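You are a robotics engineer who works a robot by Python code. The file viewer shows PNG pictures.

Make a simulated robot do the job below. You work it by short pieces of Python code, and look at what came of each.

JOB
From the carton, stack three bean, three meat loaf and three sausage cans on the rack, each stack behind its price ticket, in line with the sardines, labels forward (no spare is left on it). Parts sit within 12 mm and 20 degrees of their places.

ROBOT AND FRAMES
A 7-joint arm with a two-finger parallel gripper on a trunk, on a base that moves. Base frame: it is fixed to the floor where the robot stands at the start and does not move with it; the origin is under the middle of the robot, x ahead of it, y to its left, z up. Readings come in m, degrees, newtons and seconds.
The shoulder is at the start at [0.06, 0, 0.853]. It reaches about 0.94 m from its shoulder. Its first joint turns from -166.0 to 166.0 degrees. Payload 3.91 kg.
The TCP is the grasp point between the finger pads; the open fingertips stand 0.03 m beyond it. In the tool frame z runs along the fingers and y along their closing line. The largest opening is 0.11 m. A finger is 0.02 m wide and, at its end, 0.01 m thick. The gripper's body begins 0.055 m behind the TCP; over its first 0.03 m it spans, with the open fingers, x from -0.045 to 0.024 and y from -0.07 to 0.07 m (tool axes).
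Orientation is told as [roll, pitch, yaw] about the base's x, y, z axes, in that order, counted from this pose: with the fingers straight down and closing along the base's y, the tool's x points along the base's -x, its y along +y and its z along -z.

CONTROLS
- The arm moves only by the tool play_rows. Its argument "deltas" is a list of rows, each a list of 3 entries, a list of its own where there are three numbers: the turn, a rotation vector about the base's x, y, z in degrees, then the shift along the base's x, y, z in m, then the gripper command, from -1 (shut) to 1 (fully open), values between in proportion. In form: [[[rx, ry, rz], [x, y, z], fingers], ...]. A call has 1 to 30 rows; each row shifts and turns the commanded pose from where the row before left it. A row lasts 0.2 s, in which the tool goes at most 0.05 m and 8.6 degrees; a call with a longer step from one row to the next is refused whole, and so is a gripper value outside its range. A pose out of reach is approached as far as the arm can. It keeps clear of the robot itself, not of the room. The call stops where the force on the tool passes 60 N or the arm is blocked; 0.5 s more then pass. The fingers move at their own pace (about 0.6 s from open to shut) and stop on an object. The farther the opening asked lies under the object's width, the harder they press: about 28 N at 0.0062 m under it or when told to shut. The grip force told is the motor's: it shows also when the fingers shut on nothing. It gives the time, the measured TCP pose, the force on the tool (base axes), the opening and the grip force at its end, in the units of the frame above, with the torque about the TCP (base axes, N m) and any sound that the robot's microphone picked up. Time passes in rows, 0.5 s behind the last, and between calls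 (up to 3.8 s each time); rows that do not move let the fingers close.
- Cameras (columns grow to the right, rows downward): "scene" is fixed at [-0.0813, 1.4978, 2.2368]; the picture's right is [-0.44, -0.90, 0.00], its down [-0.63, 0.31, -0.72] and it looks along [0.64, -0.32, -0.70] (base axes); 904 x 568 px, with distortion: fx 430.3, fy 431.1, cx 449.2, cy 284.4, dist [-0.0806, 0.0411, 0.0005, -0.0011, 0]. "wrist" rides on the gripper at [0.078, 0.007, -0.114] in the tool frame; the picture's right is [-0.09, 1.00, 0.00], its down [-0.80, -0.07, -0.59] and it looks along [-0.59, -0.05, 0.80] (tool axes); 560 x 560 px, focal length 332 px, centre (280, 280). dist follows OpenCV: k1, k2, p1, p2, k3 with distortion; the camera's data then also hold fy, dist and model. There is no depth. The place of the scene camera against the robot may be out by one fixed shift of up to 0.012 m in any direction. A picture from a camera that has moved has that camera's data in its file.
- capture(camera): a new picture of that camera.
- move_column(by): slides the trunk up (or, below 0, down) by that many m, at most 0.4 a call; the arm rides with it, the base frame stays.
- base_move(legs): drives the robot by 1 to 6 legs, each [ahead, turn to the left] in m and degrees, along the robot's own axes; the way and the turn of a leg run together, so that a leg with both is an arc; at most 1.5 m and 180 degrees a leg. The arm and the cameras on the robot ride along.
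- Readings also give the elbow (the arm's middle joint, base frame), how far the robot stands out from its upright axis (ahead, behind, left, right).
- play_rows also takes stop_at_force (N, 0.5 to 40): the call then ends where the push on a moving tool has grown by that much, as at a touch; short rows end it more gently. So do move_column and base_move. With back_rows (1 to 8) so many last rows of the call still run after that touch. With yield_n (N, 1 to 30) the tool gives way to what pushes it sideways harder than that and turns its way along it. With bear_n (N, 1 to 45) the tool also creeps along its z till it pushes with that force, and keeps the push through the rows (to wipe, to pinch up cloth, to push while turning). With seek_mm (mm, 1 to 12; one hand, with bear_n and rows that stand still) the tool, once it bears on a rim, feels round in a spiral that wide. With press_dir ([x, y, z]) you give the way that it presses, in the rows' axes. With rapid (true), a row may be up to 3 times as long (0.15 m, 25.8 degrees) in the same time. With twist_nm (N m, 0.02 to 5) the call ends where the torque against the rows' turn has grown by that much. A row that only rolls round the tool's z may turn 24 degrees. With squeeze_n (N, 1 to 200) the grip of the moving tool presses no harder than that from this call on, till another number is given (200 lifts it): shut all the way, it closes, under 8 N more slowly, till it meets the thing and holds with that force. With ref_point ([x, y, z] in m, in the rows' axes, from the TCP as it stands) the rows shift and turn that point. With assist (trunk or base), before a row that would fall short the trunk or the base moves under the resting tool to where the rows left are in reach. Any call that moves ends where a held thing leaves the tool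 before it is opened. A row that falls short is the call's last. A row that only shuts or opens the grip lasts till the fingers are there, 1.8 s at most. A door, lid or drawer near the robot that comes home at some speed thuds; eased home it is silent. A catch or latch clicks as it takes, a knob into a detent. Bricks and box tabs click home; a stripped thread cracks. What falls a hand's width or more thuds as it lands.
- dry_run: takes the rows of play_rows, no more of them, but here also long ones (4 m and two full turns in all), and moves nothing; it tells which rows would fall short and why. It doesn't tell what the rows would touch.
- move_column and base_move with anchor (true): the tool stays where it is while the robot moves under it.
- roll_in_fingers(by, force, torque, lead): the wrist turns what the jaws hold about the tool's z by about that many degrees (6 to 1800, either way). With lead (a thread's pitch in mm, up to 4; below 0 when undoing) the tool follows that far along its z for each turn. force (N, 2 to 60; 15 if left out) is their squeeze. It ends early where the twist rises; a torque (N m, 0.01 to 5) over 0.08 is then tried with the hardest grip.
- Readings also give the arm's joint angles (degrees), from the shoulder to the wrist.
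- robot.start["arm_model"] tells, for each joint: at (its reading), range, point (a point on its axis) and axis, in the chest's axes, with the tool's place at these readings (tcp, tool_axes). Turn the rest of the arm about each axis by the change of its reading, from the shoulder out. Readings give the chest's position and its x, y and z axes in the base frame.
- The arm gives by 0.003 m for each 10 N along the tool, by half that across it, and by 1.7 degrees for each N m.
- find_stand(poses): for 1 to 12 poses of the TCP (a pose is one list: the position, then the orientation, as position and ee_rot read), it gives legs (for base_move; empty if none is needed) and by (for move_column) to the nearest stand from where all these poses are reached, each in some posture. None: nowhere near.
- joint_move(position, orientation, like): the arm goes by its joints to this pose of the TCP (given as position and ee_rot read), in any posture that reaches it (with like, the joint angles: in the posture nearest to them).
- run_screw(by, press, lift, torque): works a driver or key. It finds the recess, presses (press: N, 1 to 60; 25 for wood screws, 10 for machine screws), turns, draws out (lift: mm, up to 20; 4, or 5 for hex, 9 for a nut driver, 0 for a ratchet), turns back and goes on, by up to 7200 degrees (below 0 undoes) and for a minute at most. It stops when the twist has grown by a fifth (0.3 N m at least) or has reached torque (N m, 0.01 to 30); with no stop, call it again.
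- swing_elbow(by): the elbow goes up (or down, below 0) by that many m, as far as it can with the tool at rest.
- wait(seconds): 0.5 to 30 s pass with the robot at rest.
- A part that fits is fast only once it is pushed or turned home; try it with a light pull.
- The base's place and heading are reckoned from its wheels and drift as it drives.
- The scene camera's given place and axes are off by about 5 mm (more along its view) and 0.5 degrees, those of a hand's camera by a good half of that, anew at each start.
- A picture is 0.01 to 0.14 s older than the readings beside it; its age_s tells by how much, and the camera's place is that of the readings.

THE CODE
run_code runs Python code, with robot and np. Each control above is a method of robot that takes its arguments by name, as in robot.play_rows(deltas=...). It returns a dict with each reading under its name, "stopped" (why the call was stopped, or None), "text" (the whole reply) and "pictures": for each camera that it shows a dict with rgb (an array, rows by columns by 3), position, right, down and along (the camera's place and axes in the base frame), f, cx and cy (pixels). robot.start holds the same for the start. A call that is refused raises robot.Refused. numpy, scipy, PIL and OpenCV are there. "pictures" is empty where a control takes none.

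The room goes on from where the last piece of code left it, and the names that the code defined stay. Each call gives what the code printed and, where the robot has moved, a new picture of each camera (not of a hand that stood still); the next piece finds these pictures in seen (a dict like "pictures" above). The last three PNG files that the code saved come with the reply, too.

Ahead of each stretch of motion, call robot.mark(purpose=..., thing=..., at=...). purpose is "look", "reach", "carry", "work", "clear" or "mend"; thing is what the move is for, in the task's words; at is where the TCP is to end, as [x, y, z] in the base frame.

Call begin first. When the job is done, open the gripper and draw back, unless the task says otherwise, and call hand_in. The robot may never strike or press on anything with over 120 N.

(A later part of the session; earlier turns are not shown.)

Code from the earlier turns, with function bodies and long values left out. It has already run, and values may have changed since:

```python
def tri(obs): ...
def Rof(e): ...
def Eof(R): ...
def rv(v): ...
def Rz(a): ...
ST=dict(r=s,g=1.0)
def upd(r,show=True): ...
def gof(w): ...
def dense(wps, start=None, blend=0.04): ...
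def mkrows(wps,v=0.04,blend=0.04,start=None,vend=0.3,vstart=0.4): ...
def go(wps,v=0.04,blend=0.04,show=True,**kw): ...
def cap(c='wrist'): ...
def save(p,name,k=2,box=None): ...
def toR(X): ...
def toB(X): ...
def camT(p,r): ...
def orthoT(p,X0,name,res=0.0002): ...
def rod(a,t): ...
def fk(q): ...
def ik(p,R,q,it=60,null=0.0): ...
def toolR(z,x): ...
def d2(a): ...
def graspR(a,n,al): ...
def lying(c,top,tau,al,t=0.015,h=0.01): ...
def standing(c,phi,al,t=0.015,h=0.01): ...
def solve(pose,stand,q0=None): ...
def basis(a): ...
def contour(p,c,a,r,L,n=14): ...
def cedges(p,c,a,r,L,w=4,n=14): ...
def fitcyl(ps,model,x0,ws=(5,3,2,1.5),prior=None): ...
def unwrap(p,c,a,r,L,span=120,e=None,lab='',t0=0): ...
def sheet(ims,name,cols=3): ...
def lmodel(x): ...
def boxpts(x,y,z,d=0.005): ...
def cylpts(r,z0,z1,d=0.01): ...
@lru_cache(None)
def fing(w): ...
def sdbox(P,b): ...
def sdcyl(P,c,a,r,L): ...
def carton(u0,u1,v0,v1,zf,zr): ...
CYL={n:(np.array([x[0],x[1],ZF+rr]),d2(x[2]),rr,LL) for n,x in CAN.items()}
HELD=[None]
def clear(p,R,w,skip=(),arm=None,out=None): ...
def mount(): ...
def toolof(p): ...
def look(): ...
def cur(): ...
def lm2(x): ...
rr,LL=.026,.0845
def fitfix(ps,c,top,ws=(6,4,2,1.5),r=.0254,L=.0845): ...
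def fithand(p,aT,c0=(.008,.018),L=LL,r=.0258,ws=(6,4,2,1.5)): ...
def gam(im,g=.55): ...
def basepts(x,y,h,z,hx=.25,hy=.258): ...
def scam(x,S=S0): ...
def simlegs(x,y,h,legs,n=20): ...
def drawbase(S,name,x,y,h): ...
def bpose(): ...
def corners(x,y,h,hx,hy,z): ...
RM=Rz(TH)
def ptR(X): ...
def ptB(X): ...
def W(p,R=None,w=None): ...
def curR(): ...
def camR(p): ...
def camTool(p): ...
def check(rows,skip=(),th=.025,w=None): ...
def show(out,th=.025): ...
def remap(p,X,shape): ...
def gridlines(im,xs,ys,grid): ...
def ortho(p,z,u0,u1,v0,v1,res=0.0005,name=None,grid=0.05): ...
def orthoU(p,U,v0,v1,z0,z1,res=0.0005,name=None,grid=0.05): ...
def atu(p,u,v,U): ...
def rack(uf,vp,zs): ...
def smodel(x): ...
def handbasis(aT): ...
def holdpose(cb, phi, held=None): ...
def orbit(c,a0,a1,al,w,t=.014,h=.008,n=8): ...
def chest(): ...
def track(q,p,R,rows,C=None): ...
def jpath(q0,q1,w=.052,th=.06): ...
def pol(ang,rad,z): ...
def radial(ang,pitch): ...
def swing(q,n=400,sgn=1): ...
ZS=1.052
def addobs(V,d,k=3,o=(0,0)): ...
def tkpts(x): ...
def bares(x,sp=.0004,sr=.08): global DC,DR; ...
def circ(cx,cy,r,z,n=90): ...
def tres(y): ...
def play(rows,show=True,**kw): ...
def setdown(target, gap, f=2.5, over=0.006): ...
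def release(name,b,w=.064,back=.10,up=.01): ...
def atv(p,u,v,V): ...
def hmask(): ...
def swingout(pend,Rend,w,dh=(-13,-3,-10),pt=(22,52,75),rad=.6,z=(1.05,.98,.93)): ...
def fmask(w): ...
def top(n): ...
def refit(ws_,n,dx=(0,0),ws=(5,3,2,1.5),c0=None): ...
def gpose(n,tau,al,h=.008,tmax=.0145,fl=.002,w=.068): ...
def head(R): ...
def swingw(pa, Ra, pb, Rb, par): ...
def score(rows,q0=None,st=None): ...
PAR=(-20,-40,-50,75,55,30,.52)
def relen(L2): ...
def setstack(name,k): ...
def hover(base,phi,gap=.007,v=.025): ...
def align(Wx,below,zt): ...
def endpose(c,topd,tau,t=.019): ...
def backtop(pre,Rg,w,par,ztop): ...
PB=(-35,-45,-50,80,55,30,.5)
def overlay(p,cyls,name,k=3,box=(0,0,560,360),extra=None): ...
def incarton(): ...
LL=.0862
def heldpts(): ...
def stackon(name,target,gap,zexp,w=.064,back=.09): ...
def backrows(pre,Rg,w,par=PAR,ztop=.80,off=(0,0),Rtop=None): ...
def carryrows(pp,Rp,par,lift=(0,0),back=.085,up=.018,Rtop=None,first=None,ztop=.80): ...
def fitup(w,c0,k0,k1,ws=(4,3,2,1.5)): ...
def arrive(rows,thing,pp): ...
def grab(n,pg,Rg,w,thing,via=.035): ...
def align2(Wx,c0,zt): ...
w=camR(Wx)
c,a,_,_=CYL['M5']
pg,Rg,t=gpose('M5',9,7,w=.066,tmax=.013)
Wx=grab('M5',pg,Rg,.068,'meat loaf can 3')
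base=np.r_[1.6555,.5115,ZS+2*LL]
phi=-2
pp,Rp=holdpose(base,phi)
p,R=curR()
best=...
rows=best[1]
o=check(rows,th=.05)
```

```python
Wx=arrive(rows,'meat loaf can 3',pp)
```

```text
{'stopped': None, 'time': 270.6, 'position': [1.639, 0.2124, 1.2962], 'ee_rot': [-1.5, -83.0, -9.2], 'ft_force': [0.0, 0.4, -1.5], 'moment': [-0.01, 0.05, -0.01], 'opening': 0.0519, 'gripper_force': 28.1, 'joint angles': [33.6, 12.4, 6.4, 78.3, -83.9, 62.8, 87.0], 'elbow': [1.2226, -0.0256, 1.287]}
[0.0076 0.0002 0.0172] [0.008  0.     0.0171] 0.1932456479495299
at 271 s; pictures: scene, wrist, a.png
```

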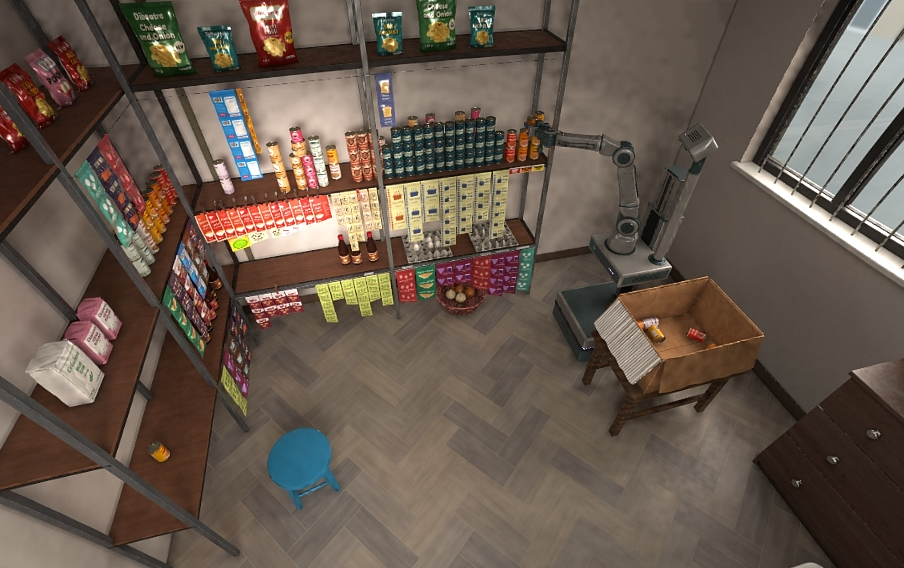

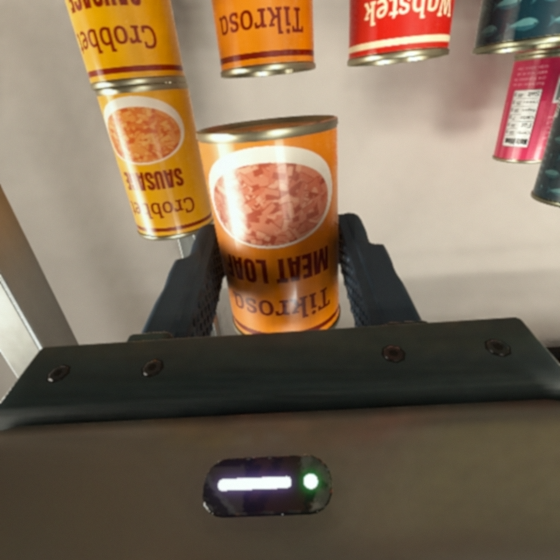

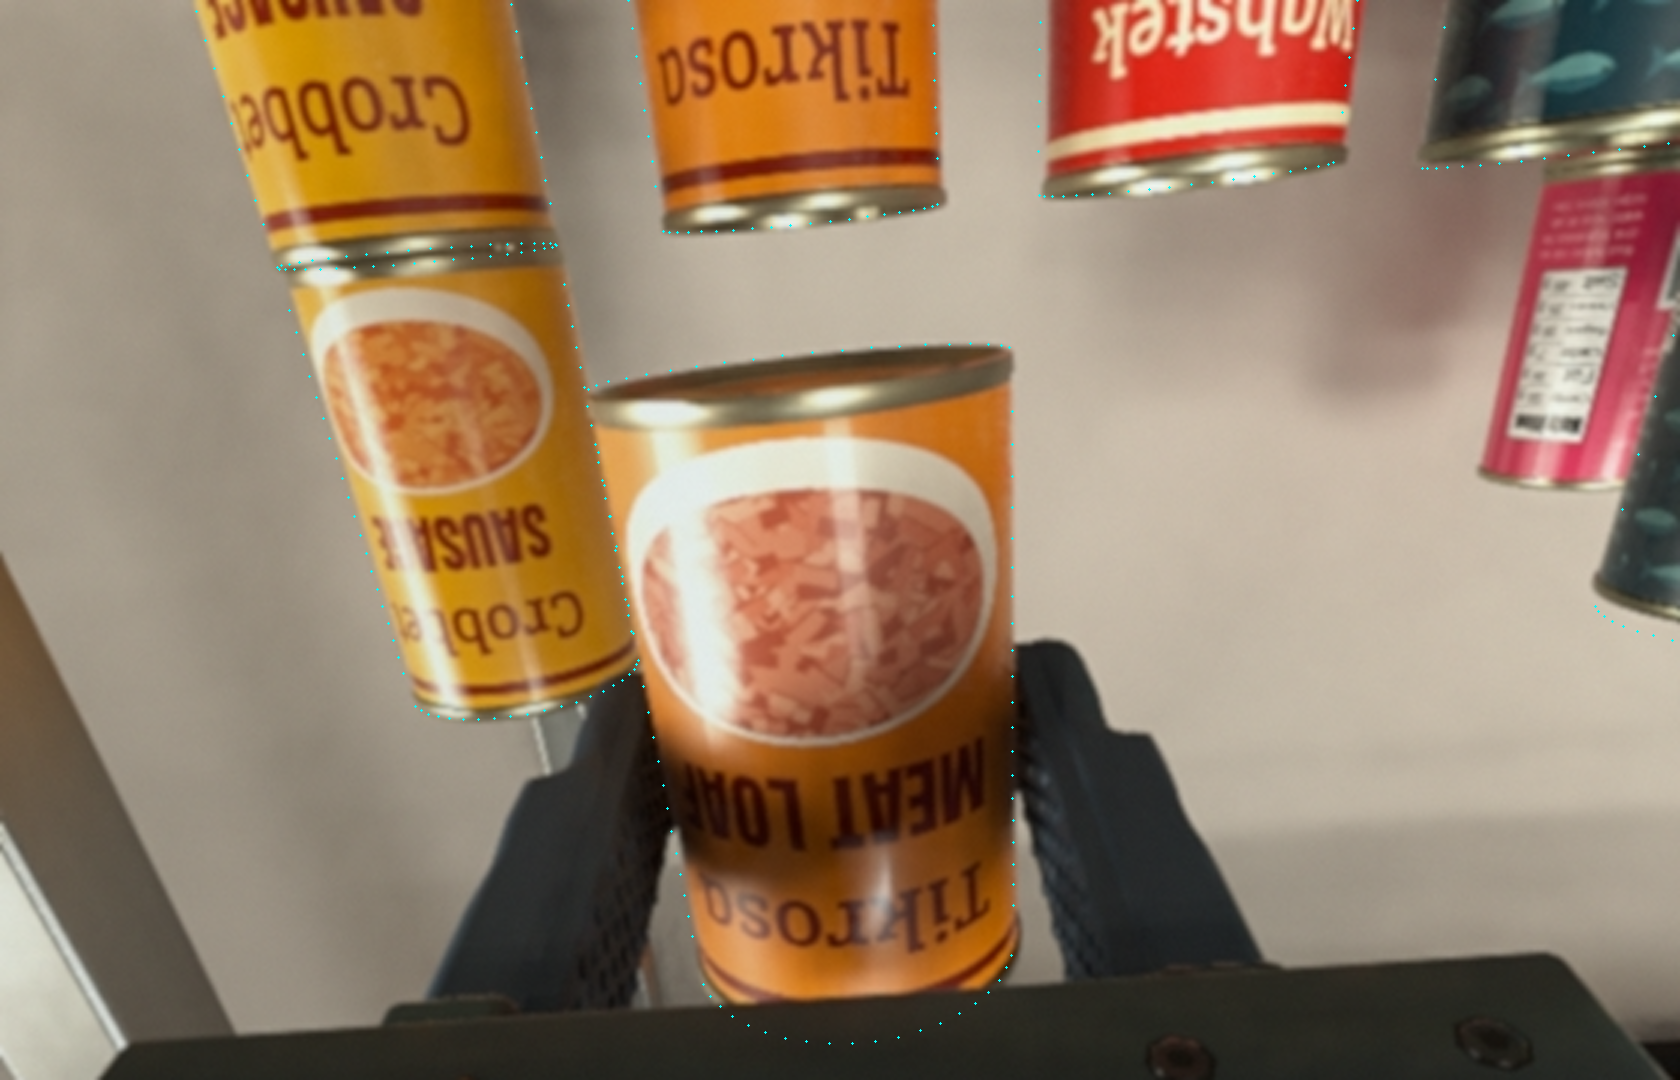

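```python
HELD[0]=(np.array([.0077,0,.0172]),)+HELD[0][1:]
Wx=hover(base,phi,gap=.008);hb,y=align2(Wx,(1.6555,.5118),ZS+2*LL)
```

```text
clear mm: can-meat loaf can 2 8.0, fing-sausage can 3 12.4
  rows 6 q end [ 38.  20.   1.  69. -81.  54.  84.] min [ 34.  13.   1.  69. -84.  54.  84.] max [ 38.  20.   6.  77. -81.  62.  87.] err 0.0
err [-0.0003 -0.0002  0.0006] F [0.1, -1.1, -2.2] rot err [-0.268   0.174   0.0799]
held base [1.6551 0.511  1.2329] lower top [1.6538 0.5119 1.2248] 0.03
at 272 s; pictures: scene, wrist, a.png
```

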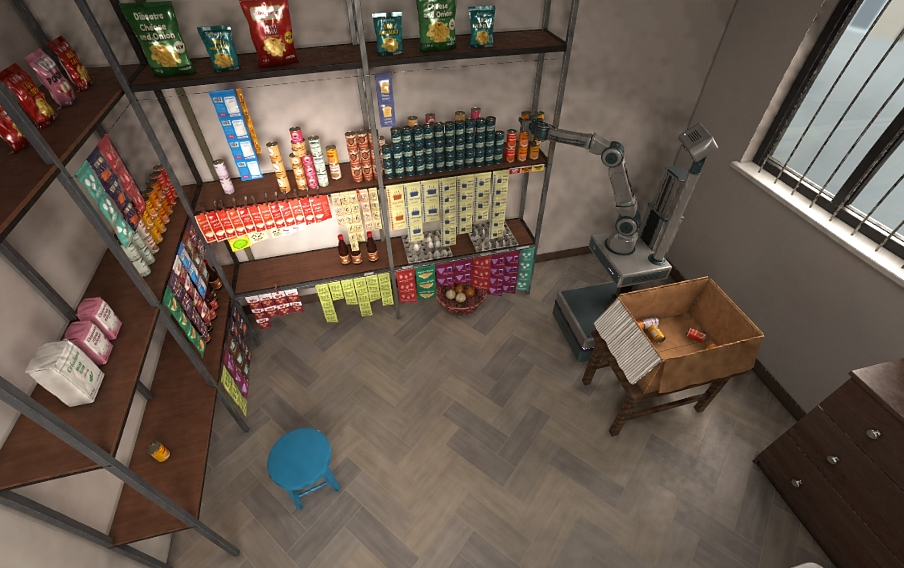

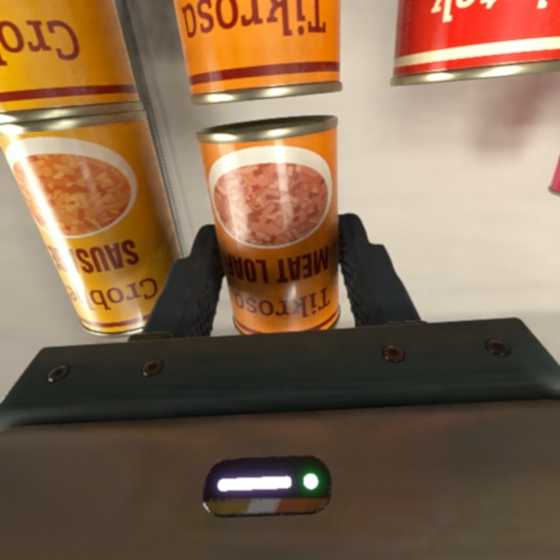

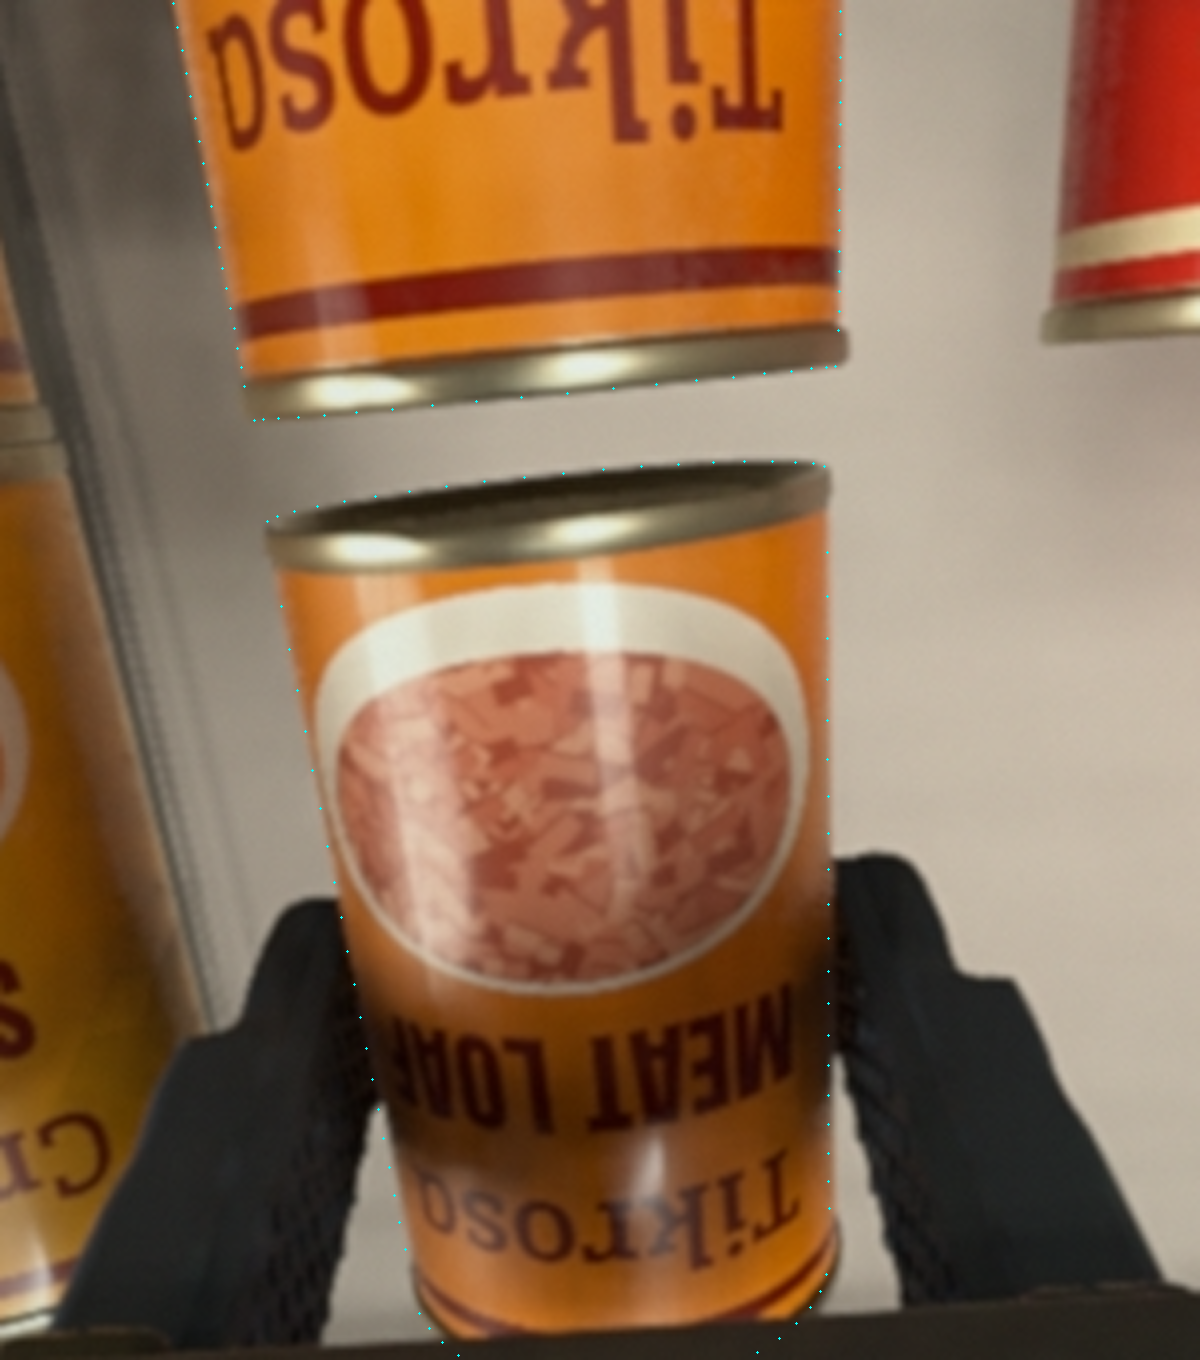

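```python
Wy=stackon('meat loaf can 3',(1.6546,.5118),.008,1.2248,w=.06,back=.085)
```

```text
STOP: stopped in row 8: the force on the tool changed by as much as was asked; the commanded pose now lies on the row's line, as far along as the tool got
F [-0.1, 0.8, 1.1] M [0.04, -0.05, 0.02] down 0.0079 base [1.655  0.512  1.2251] axis [-0.0007  0.0037  1.    ]
  clear mm: fing-meat loaf can 3 3.8, fing-sausage can 3 9.1
  rows 6 q end [ 30.  12.   3.  80. -84.  62.  88.] min [ 30.  12.   2.  71. -84.  54.  85.] max [ 39.  20.   3.  80. -83.  62.  88.] err 0.0
F [0.2, -0.3, 0.0] 0.0599 [31.7, 12.2, 4.2, 79.8, -84.0, 62.4, 88.4]
at 276 s; pictures: scene, wrist, b.png, a.png
```

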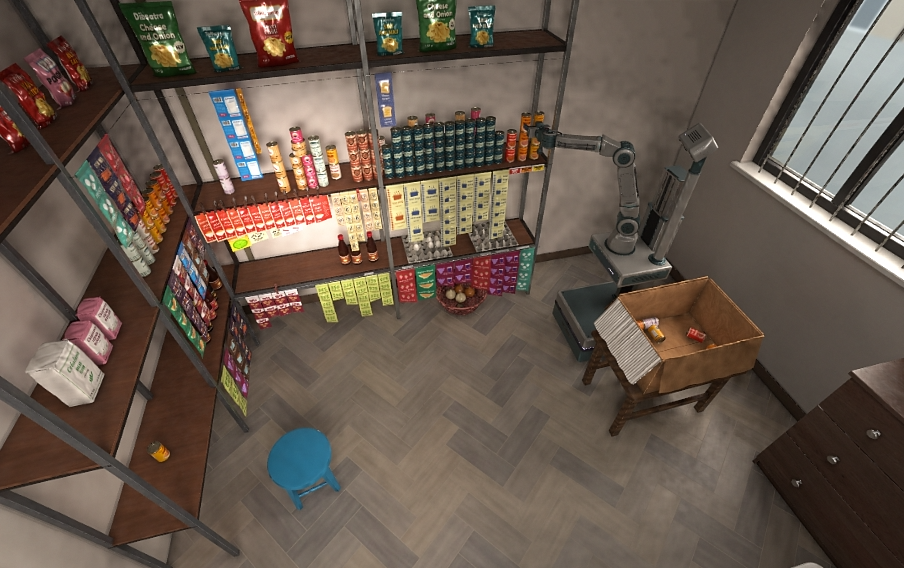

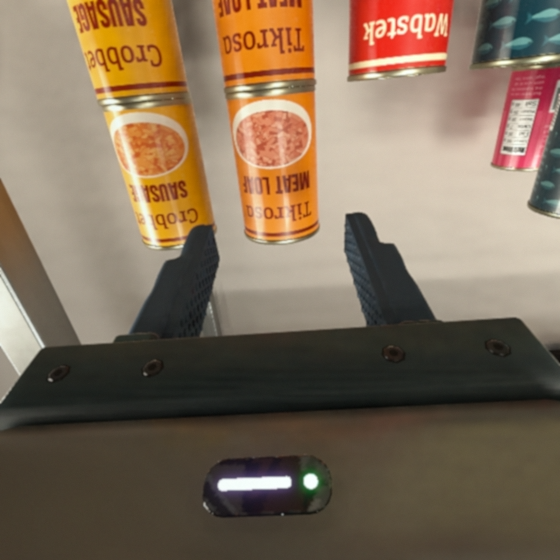

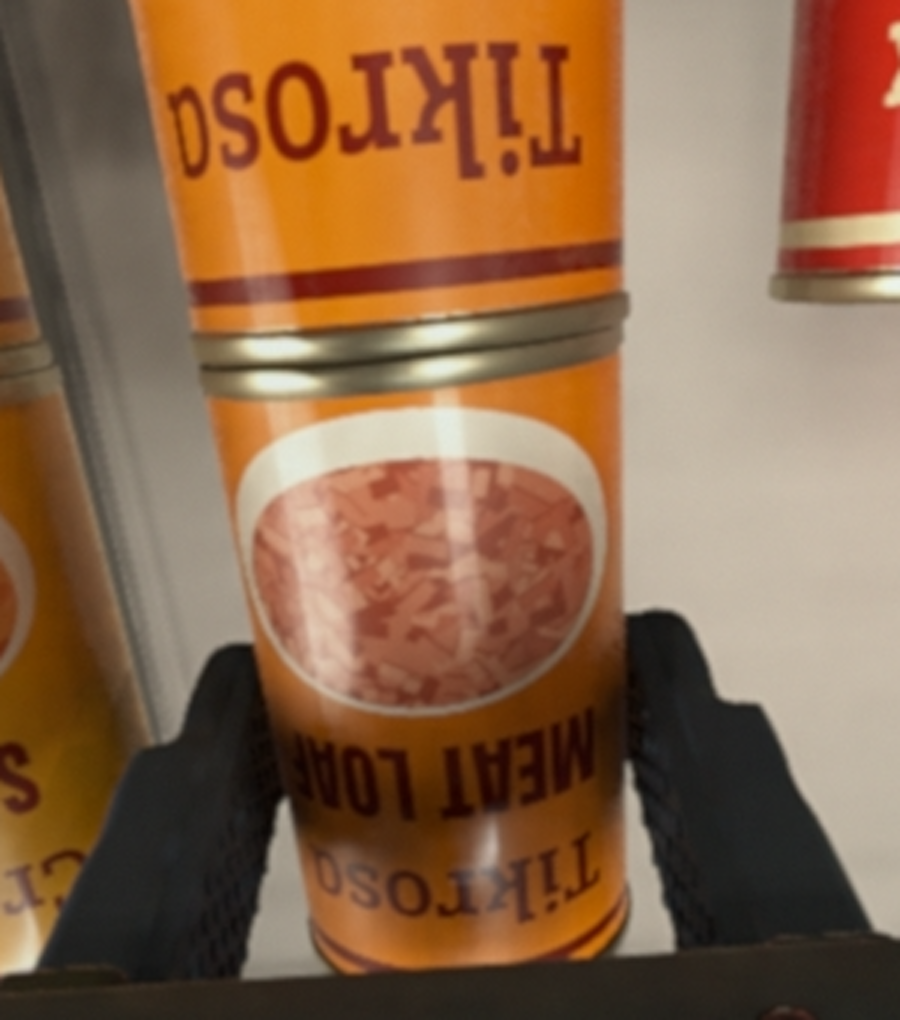

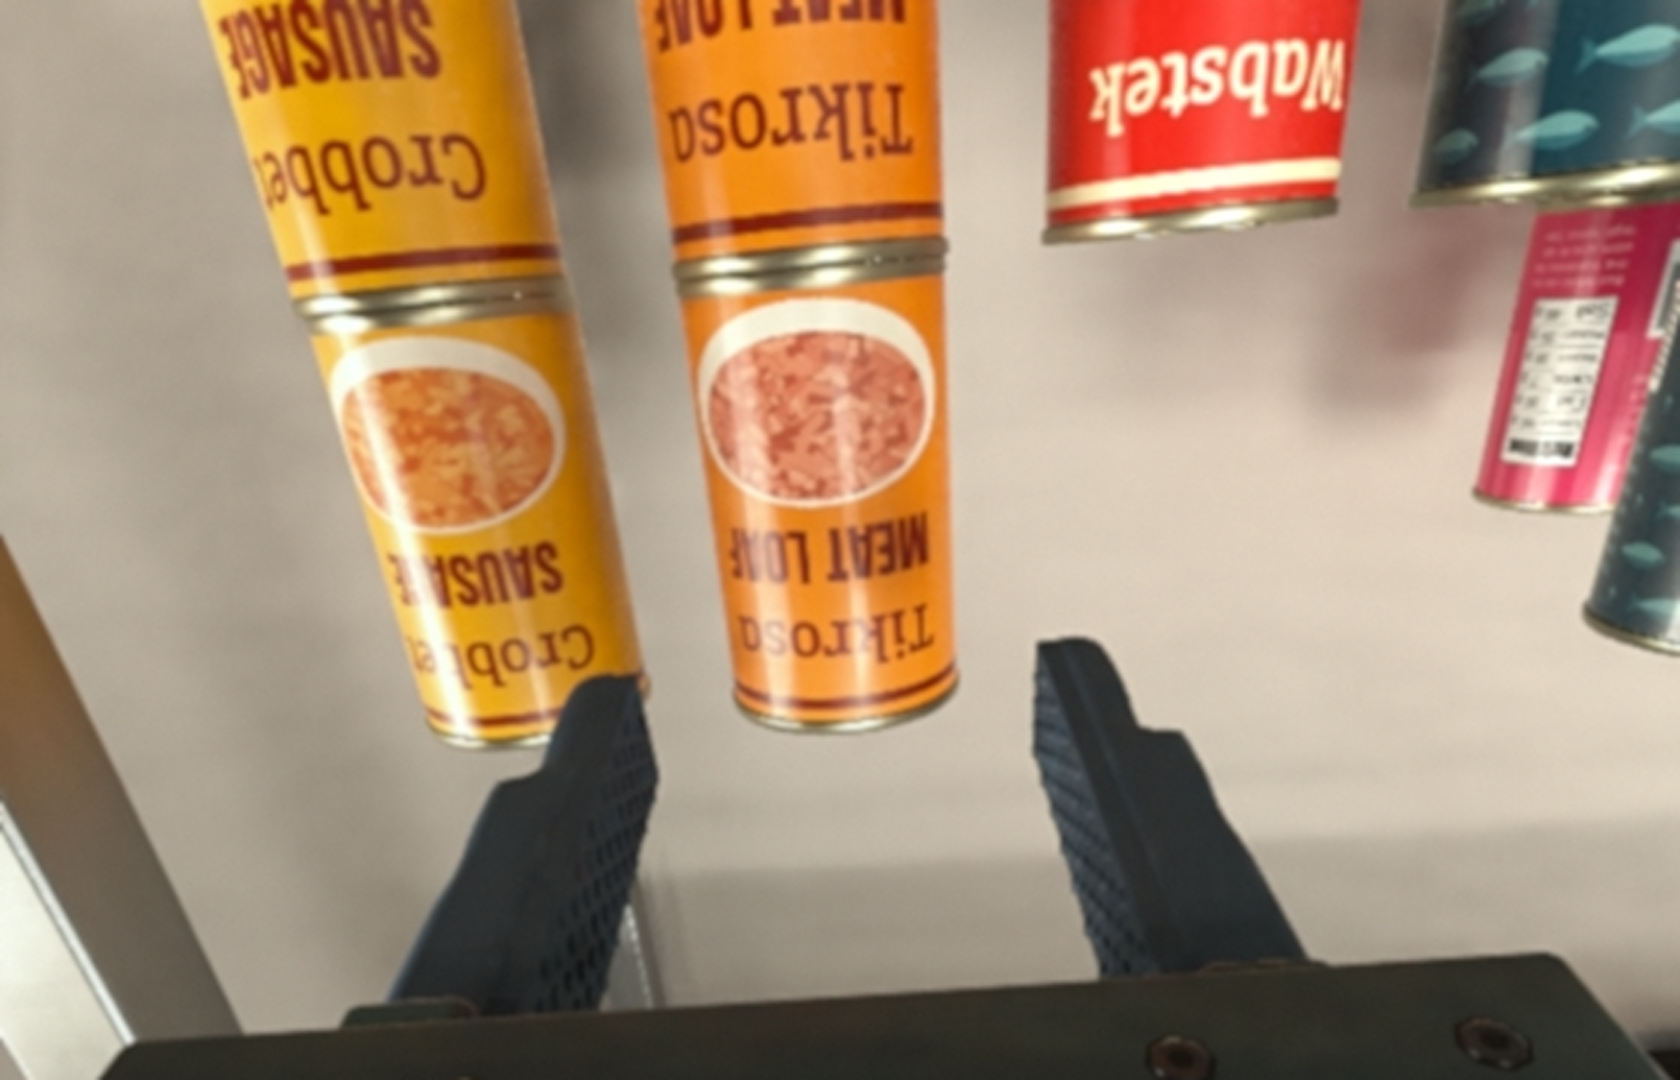

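```python
setstack('meat loaf can 3',3)
c,a,_,_=CYL['B2'];CYL['B2']=(c-a*.002,a,rr,LL)
cand=[]
for al in (7,12):
  pg,Rg,t=gpose('B2',-3,al,w=.072,tmax=.0125);pre=pg-Rg[:,2]*.085;o={};clear(pg,Rg,.072,(),None,o);show(o,.05)
  for par in (PAR,PB,(-45,-50,-50,80,55,30,.5)):
    for rt in (0,25,45):
      rows=backrows(pre,Rg,.072,par,off=(-.01,.06),Rtop=rv([0,0,rt])@Rg);s=score(rows);print(al,par,rt,s)
      if s['err']<.001:cand.append((s['travel']+4*s['n'],al,par,rt,rows))
cand.sort(key=lambda x:x[0]);print(cand[0][:4]);o=check(cand[0][4],th=.06)
```

```text
clear mm: fing-floor 10.0, fing-B2 10.0, cam-right 37.0, body-right 41.6, body-B2 42.6
7 (-20, -40, -50, 75, 55, 30, 0.52) 0 {'n': 37, 'end': array([-114.,   57.,    6.,  101.,    0.,   16.,  164.]), 'margin': 0, 'step': np.float64(6.6), 'travel': 672, 'err': np.float64(0.0002)}
7 (-20, -40, -50, 75, 55, 30, 0.52) 25 {'n': 37, 'end': array([-113.,   57.,    7.,  101.,   -3.,   16.,  167.]), 'margin': 1, 'step': np.float64(5.6), 'travel': 664, 'err': np.float64(0.0)}
7 (-20, -40, -50, 75, 55, 30, 0.52) 45 {'n': 38, 'end': array([-113.,   57.,    6.,  101.,   -0.,   16.,  165.]), 'margin': 3, 'step': np.float64(4.8), 'travel': 667, 'err': np.float64(0.0)}
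7 (-35, -45, -50, 80, 55, 30, 0.5) 0 {'n': 36, 'end': array([-114.,   57.,    6.,  101.,    0.,   16.,  164.]), 'margin': 0, 'step': np.float64(6.1), 'travel': 644, 'err': np.float64(0.0003)}
7 (-35, -45, -50, 80, 55, 30, 0.5) 25 {'n': 36, 'end': array([-113.,   57.,    7.,  101.,   -3.,   16.,  167.]), 'margin': 0, 'step': np.float64(5.0), 'travel': 635, 'err': np.float64(0.0)}
7 (-35, -45, -50, 80, 55, 30, 0.5) 45 {'n': 38, 'end': array([-113.,   57.,    6.,  101.,   -1.,   16.,  165.]), 'margin': 3, 'step': np.float64(4.6), 'travel': 638, 'err': np.float64(0.0)}
7 (-45, -50, -50, 80, 55, 30, 0.5) 0 {'n': 36, 'end': array([-114.,   57.,    6.,  101.,    0.,   16.,  164.]), 'margin': 0, 'step': np.float64(5.6), 'travel': 621, 'err': np.float64(0.0005)}
7 (-45, -50, -50, 80, 55, 30, 0.5) 25 {'n': 36, 'end': array([-113.,   57.,    7.,  101.,   -3.,   16.,  167.]), 'margin': 0, 'step': np.float64(4.5), 'travel': 612, 'err': np.float64(0.0)}
7 (-45, -50, -50, 80, 55, 30, 0.5) 45 {'n': 38, 'end': array([-113.,   57.,    6.,  101.,   -2.,   16.,  166.]), 'margin': 1, 'step': np.float64(4.6), 'travel': 614, 'err': np.float64(0.0)}
  clear mm: fing-floor 9.3, fing-B2 10.0, body-B2 39.9, cam-right 46.4, body-right 46.9
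12 (-20, -40, -50, 75, 55, 30, 0.52) 0 {'n': 37, 'end': array([-111.,   56.,    7.,  106.,    2.,    7.,  161.]), 'margin': 1, 'step': np.float64(6.2), 'travel': 678, 'err': np.float64(0.0)}
12 (-20, -40, -50, 75, 55, 30, 0.52) 25 {'n': 37, 'end': array([-111.,   56.,    7.,  106.,    4.,    7.,  160.]), 'margin': 7, 'step': np.float64(5.4), 'travel': 669, 'err': np.float64(0.0)}
12 (-20, -40, -50, 75, 55, 30, 0.52) 45 {'n': 38, 'end': array([-112.,   56.,    7.,  106.,    7.,    7.,  157.]), 'margin': 10, 'step': np.float64(4.6), 'travel': 673, 'err': np.float64(0.0)}
12 (-35, -45, -50, 80, 55, 30, 0.5) 0 {'n': 36, 'end': array([-111.,   56.,    7.,  106.,    2.,    7.,  161.]), 'margin': 1, 'step': np.float64(5.9), 'travel': 651, 'err': np.float64(0.0)}
12 (-35, -45, -50, 80, 55, 30, 0.5) 25 {'n': 36, 'end': array([-111.,   56.,    7.,  106.,    3.,    7.,  160.]), 'margin': 6, 'step': np.float64(4.7), 'travel': 641, 'err': np.float64(0.0)}
12 (-35, -45, -50, 80, 55, 30, 0.5) 45 {'n': 38, 'end': array([-112.,   56.,    7.,  106.,    6.,    7.,  157.]), 'margin': 10, 'step': np.float64(4.4), 'travel': 644, 'err': np.float64(0.0)}
12 (-45, -50, -50, 80, 55, 30, 0.5) 0 {'n': 36, 'end': array([-111.,   56.,    7.,  106.,    2.,    7.,  161.]), 'margin': 0, 'step': np.float64(5.4), 'travel': 629, 'err': np.float64(0.0)}
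12 (-45, -50, -50, 80, 55, 30, 0.5) 25 {'n': 36, 'end': array([-111.,   56.,    7.,  106.,    2.,    7.,  161.]), 'margin': 5, 'step': np.float64(4.5), 'travel': 619, 'err': np.float64(0.0)}
12 (-45, -50, -50, 80, 55, 30, 0.5) 45 {'n': 38, 'end': array([-112.,   56.,    7.,  106.,    5.,    7.,  158.]), 'margin': 8, 'step': np.float64(4.5), 'travel': 622, 'err': np.float64(0.0)}
(756, 7, (-45, -50, -50, 80, 55, 30, 0.5), 25)
  clear mm: cam-right 47.1, body-right 51.6, fing-B2 53.4
  rows 36 q end [-113.   57.    7.  101.   -3.   16.  167.] min [-113.    0.    5.   80.  -82.   16.   70.] max [ 31.  57.  49. 112.  -3.  72. 172.] err 0.0
at 276 s; pictures: none, as the robot has not moved
```

```python
cand=[]
for al in (15,20,25,30):
 for tau in (-3,-8):
  pg,Rg,t=gpose('B2',tau,al,w=.072,tmax=.0135);pre=pg-Rg[:,2]*.085
  for par in (PB,(-45,-50,-50,80,55,30,.5)):
    for rt in (25,45):
      rows=backrows(pre,Rg,.072,par,off=(-.01,.06),Rtop=rv([0,0,rt])@Rg);s=score(rows)
      s0=(ptB(pre),RM@Rg);s2=score(mkrows([W(pg,Rg)],start=s0,v=.02),s['end'],s0)
      print(al,tau,par[0],rt,s['n'],s['end'],s['margin'],s['step'],s['travel'],'|',s2['end'],s2['margin'],s2['step'])
```

```text
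15 -3 -35 25 36 [-110.   56.    9.  109.    7.    2.  155.] 11 4.7 643 | [-111.   69.    8.   98.   26.   -0.  136.] 19 1.6
15 -3 -35 45 37 [-110.   56.    9.  109.   10.    2.  152.] 15 4.5 645 | [-111.   69.    8.   98.   28.   -0.  134.] 22 1.5
15 -3 -45 25 36 [-109.   56.    9.  109.    6.    2.  156.] 10 4.8 621 | [-111.   69.    8.   98.   25.   -0.  136.] 18 1.6
15 -3 -45 45 37 [-110.   56.    9.  109.    9.    2.  153.] 14 4.6 624 | [-111.   69.    8.   98.   27.   -0.  134.] 21 1.5
15 -8 -35 25 36 [-102.   58.   15.  107.    8.    5.  149.] 17 4.6 619 | [-106.   70.   13.   97.   25.    3.  133.] 24 1.4
15 -8 -35 45 37 [-102.   58.   14.  107.   10.    5.  147.] 20 4.0 624 | [-106.   70.   13.   97.   27.    3.  131.] 26 1.3
15 -8 -45 25 36 [-102.   58.   15.  107.    7.    5.  150.] 16 4.3 597 | [-106.   70.   13.   97.   24.    3.  134.] 23 1.4
15 -8 -45 45 37 [-102.   58.   15.  107.    9.    5.  149.] 18 4.0 602 | [-106.   70.   13.   97.   26.    3.  133.] 25 1.4
20 -3 -35 25 36 [-104.   57.   14.  113.   15.   -7.  143.] 22 4.9 644 | [-104.   70.   17.  101.   30.   -9.  125.] 30 1.5
20 -3 -35 45 37 [-103.   57.   15.  113.   18.   -7.  140.] 26 4.3 643 | [-103.   71.   17.  101.   32.  -10.  123.] 34 1.4
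20 -3 -45 25 36 [-104.   57.   14.  113.   13.   -7.  145.] 20 5.0 623 | [-104.   70.   16.  101.   29.   -9.  126.] 28 1.5
20 -3 -45 45 37 [-103.   57.   15.  113.   16.   -7.  142.] 25 4.4 623 | [-103.   70.   17.  101.   31.  -10.  124.] 32 1.4
20 -8 -35 25 36 [-96.  59.  20. 112.  14.  -4. 139.] 26 4.7 619 | [-99.  72.  20. 100.  29.  -6. 123.] 34 1.3
20 -8 -35 45 37 [-96.  59.  20. 112.  16.  -4. 138.] 29 4.3 621 | [-99.  72.  20. 100.  30.  -6. 122.] 35 1.3
20 -8 -45 25 36 [-96.  59.  20. 112.  13.  -4. 141.] 25 4.7 597 | [-99.  72.  20. 100.  28.  -6. 125.] 32 1.3
20 -8 -45 45 37 [-96.  59.  20. 112.  15.  -4. 139.] 28 4.4 600 | [-99.  72.  20. 100.  29.  -6. 123.] 34 1.3
25 -3 -35 25 36 [-95.  60.  23. 117.  20. -17. 131.] 25 5.0 638 | [-94.  74.  27. 104.  30. -19. 116.] 31 1.3
25 -3 -35 45 37 [-94.  60.  24. 117.  22. -17. 129.] 26 4.8 634 | [-94.  74.  27. 104.  31. -19. 114.] 31 1.3
25 -3 -45 25 36 [-95.  60.  23. 117.  19. -17. 133.] 25 5.0 619 | [-95.  74.  26. 104.  29. -19. 117.] 31 1.3
25 -3 -45 45 37 [-94.  60.  24. 117.  21. -17. 130.] 26 4.9 615 | [-94.  74.  27. 104.  30. -19. 115.] 31 1.3
25 -8 -35 25 36 [-88.  62.  27. 115.  19. -13. 129.] 27 5.1 615 | [-90.  75.  29. 103.  29. -14. 115.] 32 1.3
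25 -8 -35 45 37 [-88.  62.  28. 115.  20. -13. 127.] 28 4.8 615 | [-90.  76.  29. 103.  30. -15. 114.] 32 1.3
25 -8 -45 25 36 [-88.  62.  27. 115.  17. -13. 130.] 27 5.1 595 | [-91.  75.  29. 103.  28. -14. 116.] 32 1.3
25 -8 -45 45 37 [-88.  62.  27. 115.  19. -13. 129.] 28 4.9 594 | [-90.  75.  29. 103.  29. -14. 115.] 32 1.3
30 -3 -35 25 36 [-84.  66.  33. 120.  21. -27. 120.] 21 5.6 625 | [-85.  80.  35. 106.  26. -27. 109.] 28 1.4
30 -3 -35 45 37 [-83.  66.  34. 120.  23. -27. 118.] 23 5.3 621 | [-85.  80.  36. 106.  27. -28. 107.] 28 1.4
30 -3 -45 25 36 [-85.  65.  33. 120.  20. -27. 122.] 21 5.5 607 | [-86.  79.  35. 106.  26. -27. 110.] 28 1.4
30 -3 -45 45 37 [-84.  66.  34. 120.  22. -27. 120.] 23 5.5 603 | [-85.  80.  36. 106.  27. -27. 108.] 28 1.4
30 -8 -35 25 36 [-79.  68.  36. 119.  20. -22. 118.] 24 5.6 606 | [-82.  81.  37. 105.  26. -22. 108.] 29 1.3
30 -8 -35 45 37 [-78.  68.  36. 119.  21. -22. 117.] 25 5.2 605 | [-82.  81.  38. 105.  27. -23. 107.] 29 1.3
30 -8 -45 25 36 [-79.  67.  35. 119.  19. -22. 120.] 24 5.5 587 | [-82.  81.  37. 105.  25. -22. 109.] 29 1.3
30 -8 -45 45 37 [-79.  68.  36. 119.  20. -22. 119.] 25 5.4 584 | [-82.  81.  37. 105.  26. -22. 108.] 29 1.3
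at 276 s; pictures: none, as the robot has not moved
```

```python
pg,Rg,t=gpose('B2',-5,20,w=.072,tmax=.013);pre=pg-Rg[:,2]*.085
c,a,_,_=CYL['B2'];H=(Rg.T@(c-pg),Rg.T@a,rr,LL)
for ph in (0,-2,-5):
    pp,Rp=holdpose(np.r_[1.6575,.583,ZS+2*LL],ph,H);o={};clear(pp,Rp,.058,(),None,o);print(ph,end='');show(o,.04)
rows=backrows(pre,Rg,.072,(-45,-50,-50,80,55,30,.5),off=(-.01,.06),Rtop=rv([0,0,45])@Rg);print(score(rows));o=check(rows,th=.07)
print(robot.dry_run(deltas=rows[:30])['text'][:300])
```

```text
0  clear mm: fing-meat loaf can 3 3.2, body-meat loaf can 3 34.9, fing-sard0 36.5, fing-bean can 2 37.4, fing-meat loaf can 2 38.2
-2  clear mm: fing-meat loaf can 3 4.2, fing-sard0 36.6, body-meat loaf can 3 37.1, fing-bean can 2 37.4, fing-meat loaf can 2 38.0
-5  clear mm: fing-meat loaf can 3 5.8, fing-sard0 36.8, fing-bean can 2 37.4, fing-meat loaf can 2 37.9
{'n': 37, 'end': array([-100.,   58.,   17.,  113.,   16.,   -6.,  141.]), 'margin': 26, 'step': np.float64(4.4), 'travel': 613, 'err': np.float64(0.0)}
  clear mm: fing-B2 47.6, wrist-far 51.8, body-far 56.8, fore-far 57.5, fing-meat loaf can 3 60.1, fing-sausage can 3 67.2
  rows 37 q end [-100.   58.   17.  113.   16.   -6.  141.] min [-101.    0.    5.   80.  -82.   -6.   69.] max [ 31.  58.  51. 116.  16.  72. 146.] err 0.0
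every row is in reach
at 276 s; pictures: scene, wrist
```

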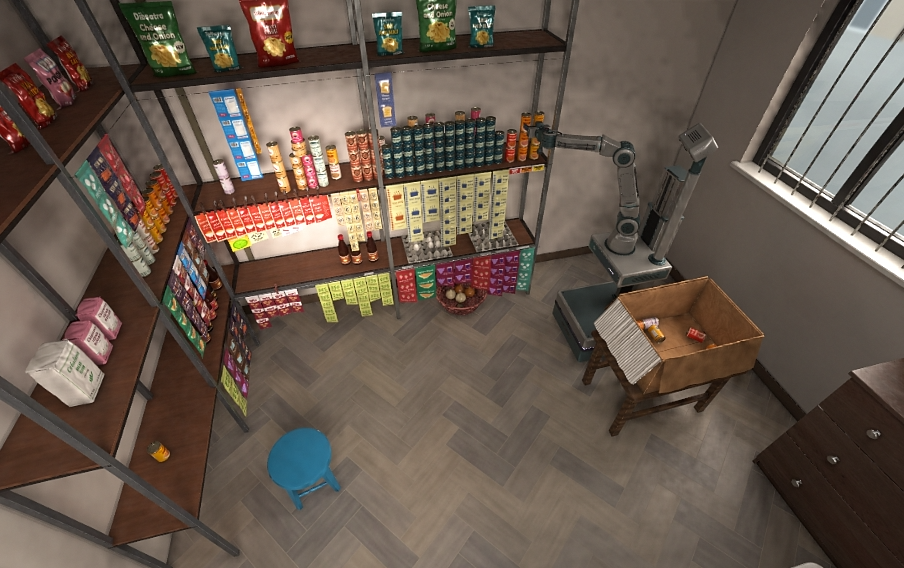

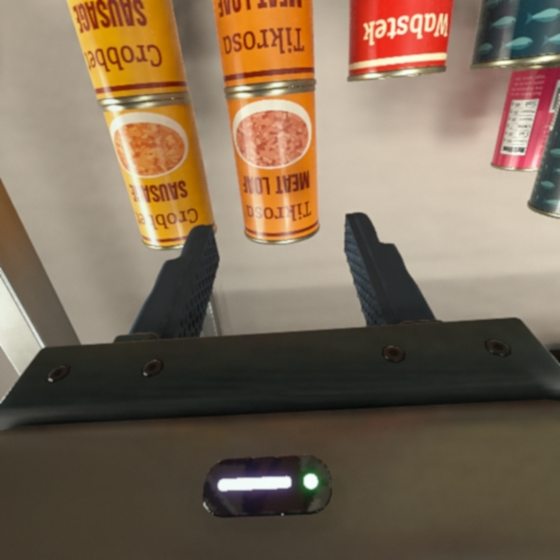

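```python
pg,Rg,t=gpose('B2',-8,19,w=.072,tmax=.013);pre=pg-Rg[:,2]*.085
rows=backrows(pre,Rg,.072,(-45,-50,-50,80,55,30,.5),off=(-.01,.06),Rtop=rv([0,0,45])@Rg);s=score(rows);print(s);o=check(rows,th=.06)
if s['margin']>20 and min(o.values())>.03:
    robot.mark(purpose="reach",thing="bean can 3",at=ptB(pg).tolist())
    r=play(rows);Wx=look();w=camR(Wx);w['mask']=fmask(.072)
    old=CYL['B2'];refit([w],'B2');print(old[0])
    overlay(w,incarton(),'a.png')
    c,a,_,_=CYL['B2'];sheet([unwrap(w,c,a,.0255,LL)],'b.png',1)
```

```text
{'n': 37, 'end': array([-98.,  59.,  19., 111.,  14.,  -2., 141.]), 'margin': 26, 'step': np.float64(4.3), 'travel': 600, 'err': np.float64(0.0)}
  clear mm: fing-B2 48.1
  rows 37 q end [-98.  59.  19. 111.  14.  -2. 141.] min [-98.   0.   5.  80. -82.  -2.  69.] max [ 31.  59.  50. 114.  14.  72. 146.] err 0.0
{'stopped': None, 'time': 284.1, 'position': [0.6569, -0.2654, 0.5764], 'ee_rot': [-8.5, 19.1, 28.5], 'ft_force': [-0.1, -0.2, 0.3], 'moment': [-0.01, 0.0, 0.01], 'opening': 0.072, 'gripper_force': 0.1, 'joint angles': [-97.8, 58.7, 18.1, 110.5, 1.5, -2.0, 153.4], 'elbow': [0.7994, -0.1045, 1.0906]}
B2 [ 0.6345 -0.1452 39.6113] 0.23
[ 0.6365 -0.1463  0.482 ]
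at 284 s; pictures: scene, wrist, a.png, b.png
```

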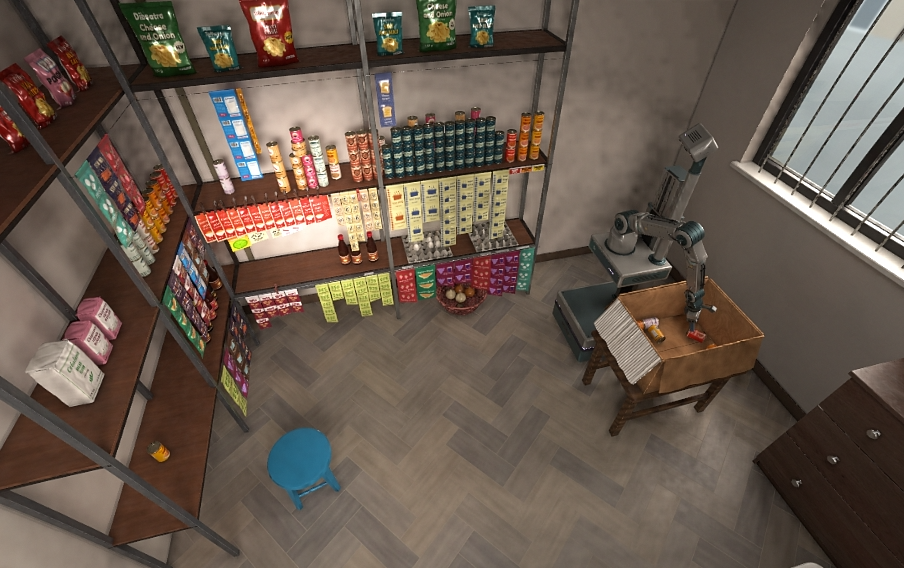

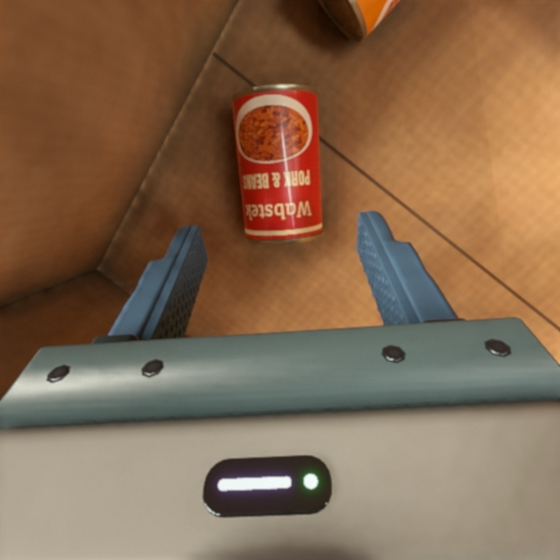

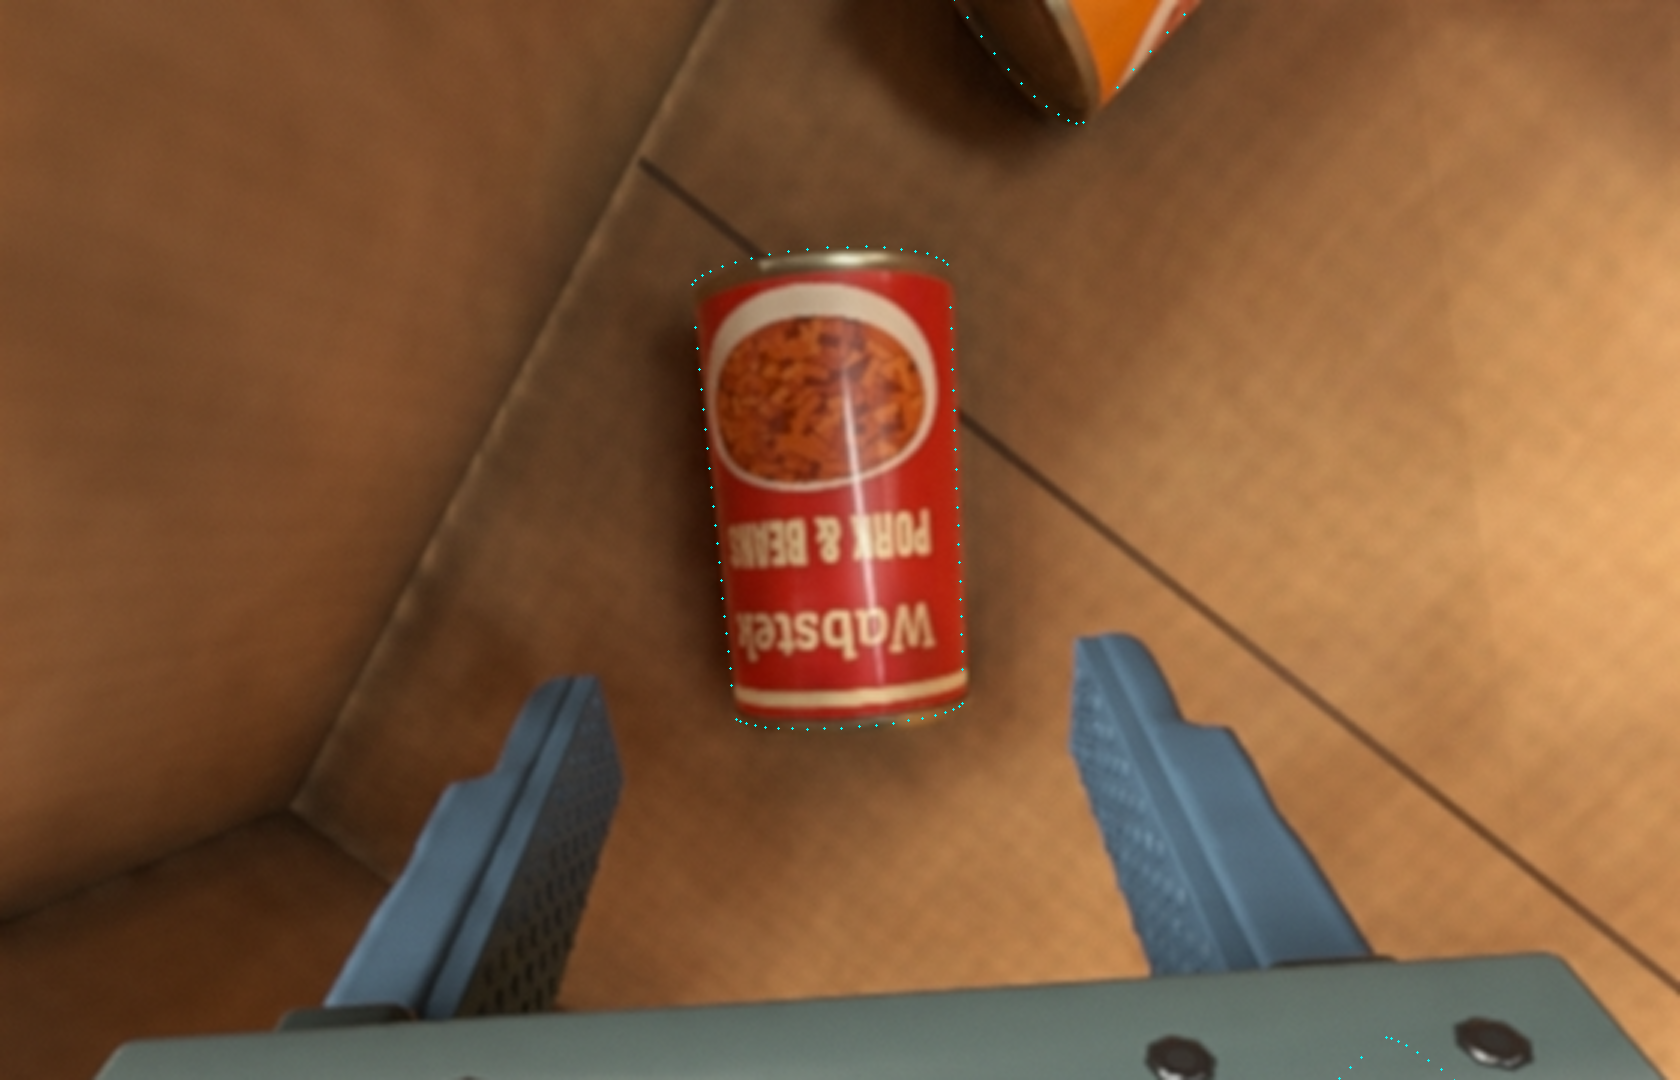

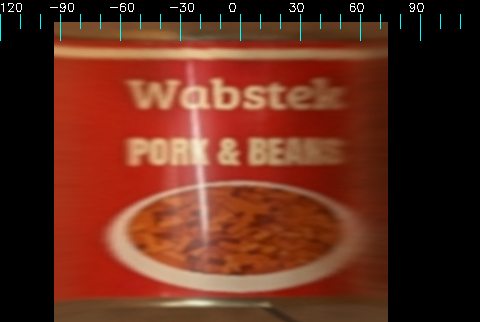

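```python
pg,Rg,t=gpose('B2',-8,19,w=.07,tmax=.013)
Wx=grab('B2',pg,Rg,.07,'bean can 3');print(ST['r']['joint angles'])
```

```text
clear mm: fing-floor 4.3, fing-B2 9.0
  rows 7 q end [-101.   71.   18.  100.   21.   -4.  134.] min [-101.   59.   17.  100.    3.   -4.  134.] max [-98.  71.  18. 110.  21.  -2. 152.] err 0.0
err [-0.0008 -0.0006  0.0008] F [-0.7, -0.4, 0.4]
opening 0.0523 27.8 F [0.4, 0.4, 0.5]
axis in tool [-0.945 -0.003 -0.327] pred c [0.006  0.001  0.0191]
fit c [0.0061 0.0002 0.0204] 0.13
[-101.9, 70.7, 16.4, 99.5, 3.7, -3.5, 151.6]
at 287 s; pictures: scene, wrist, a.png, b.png
```

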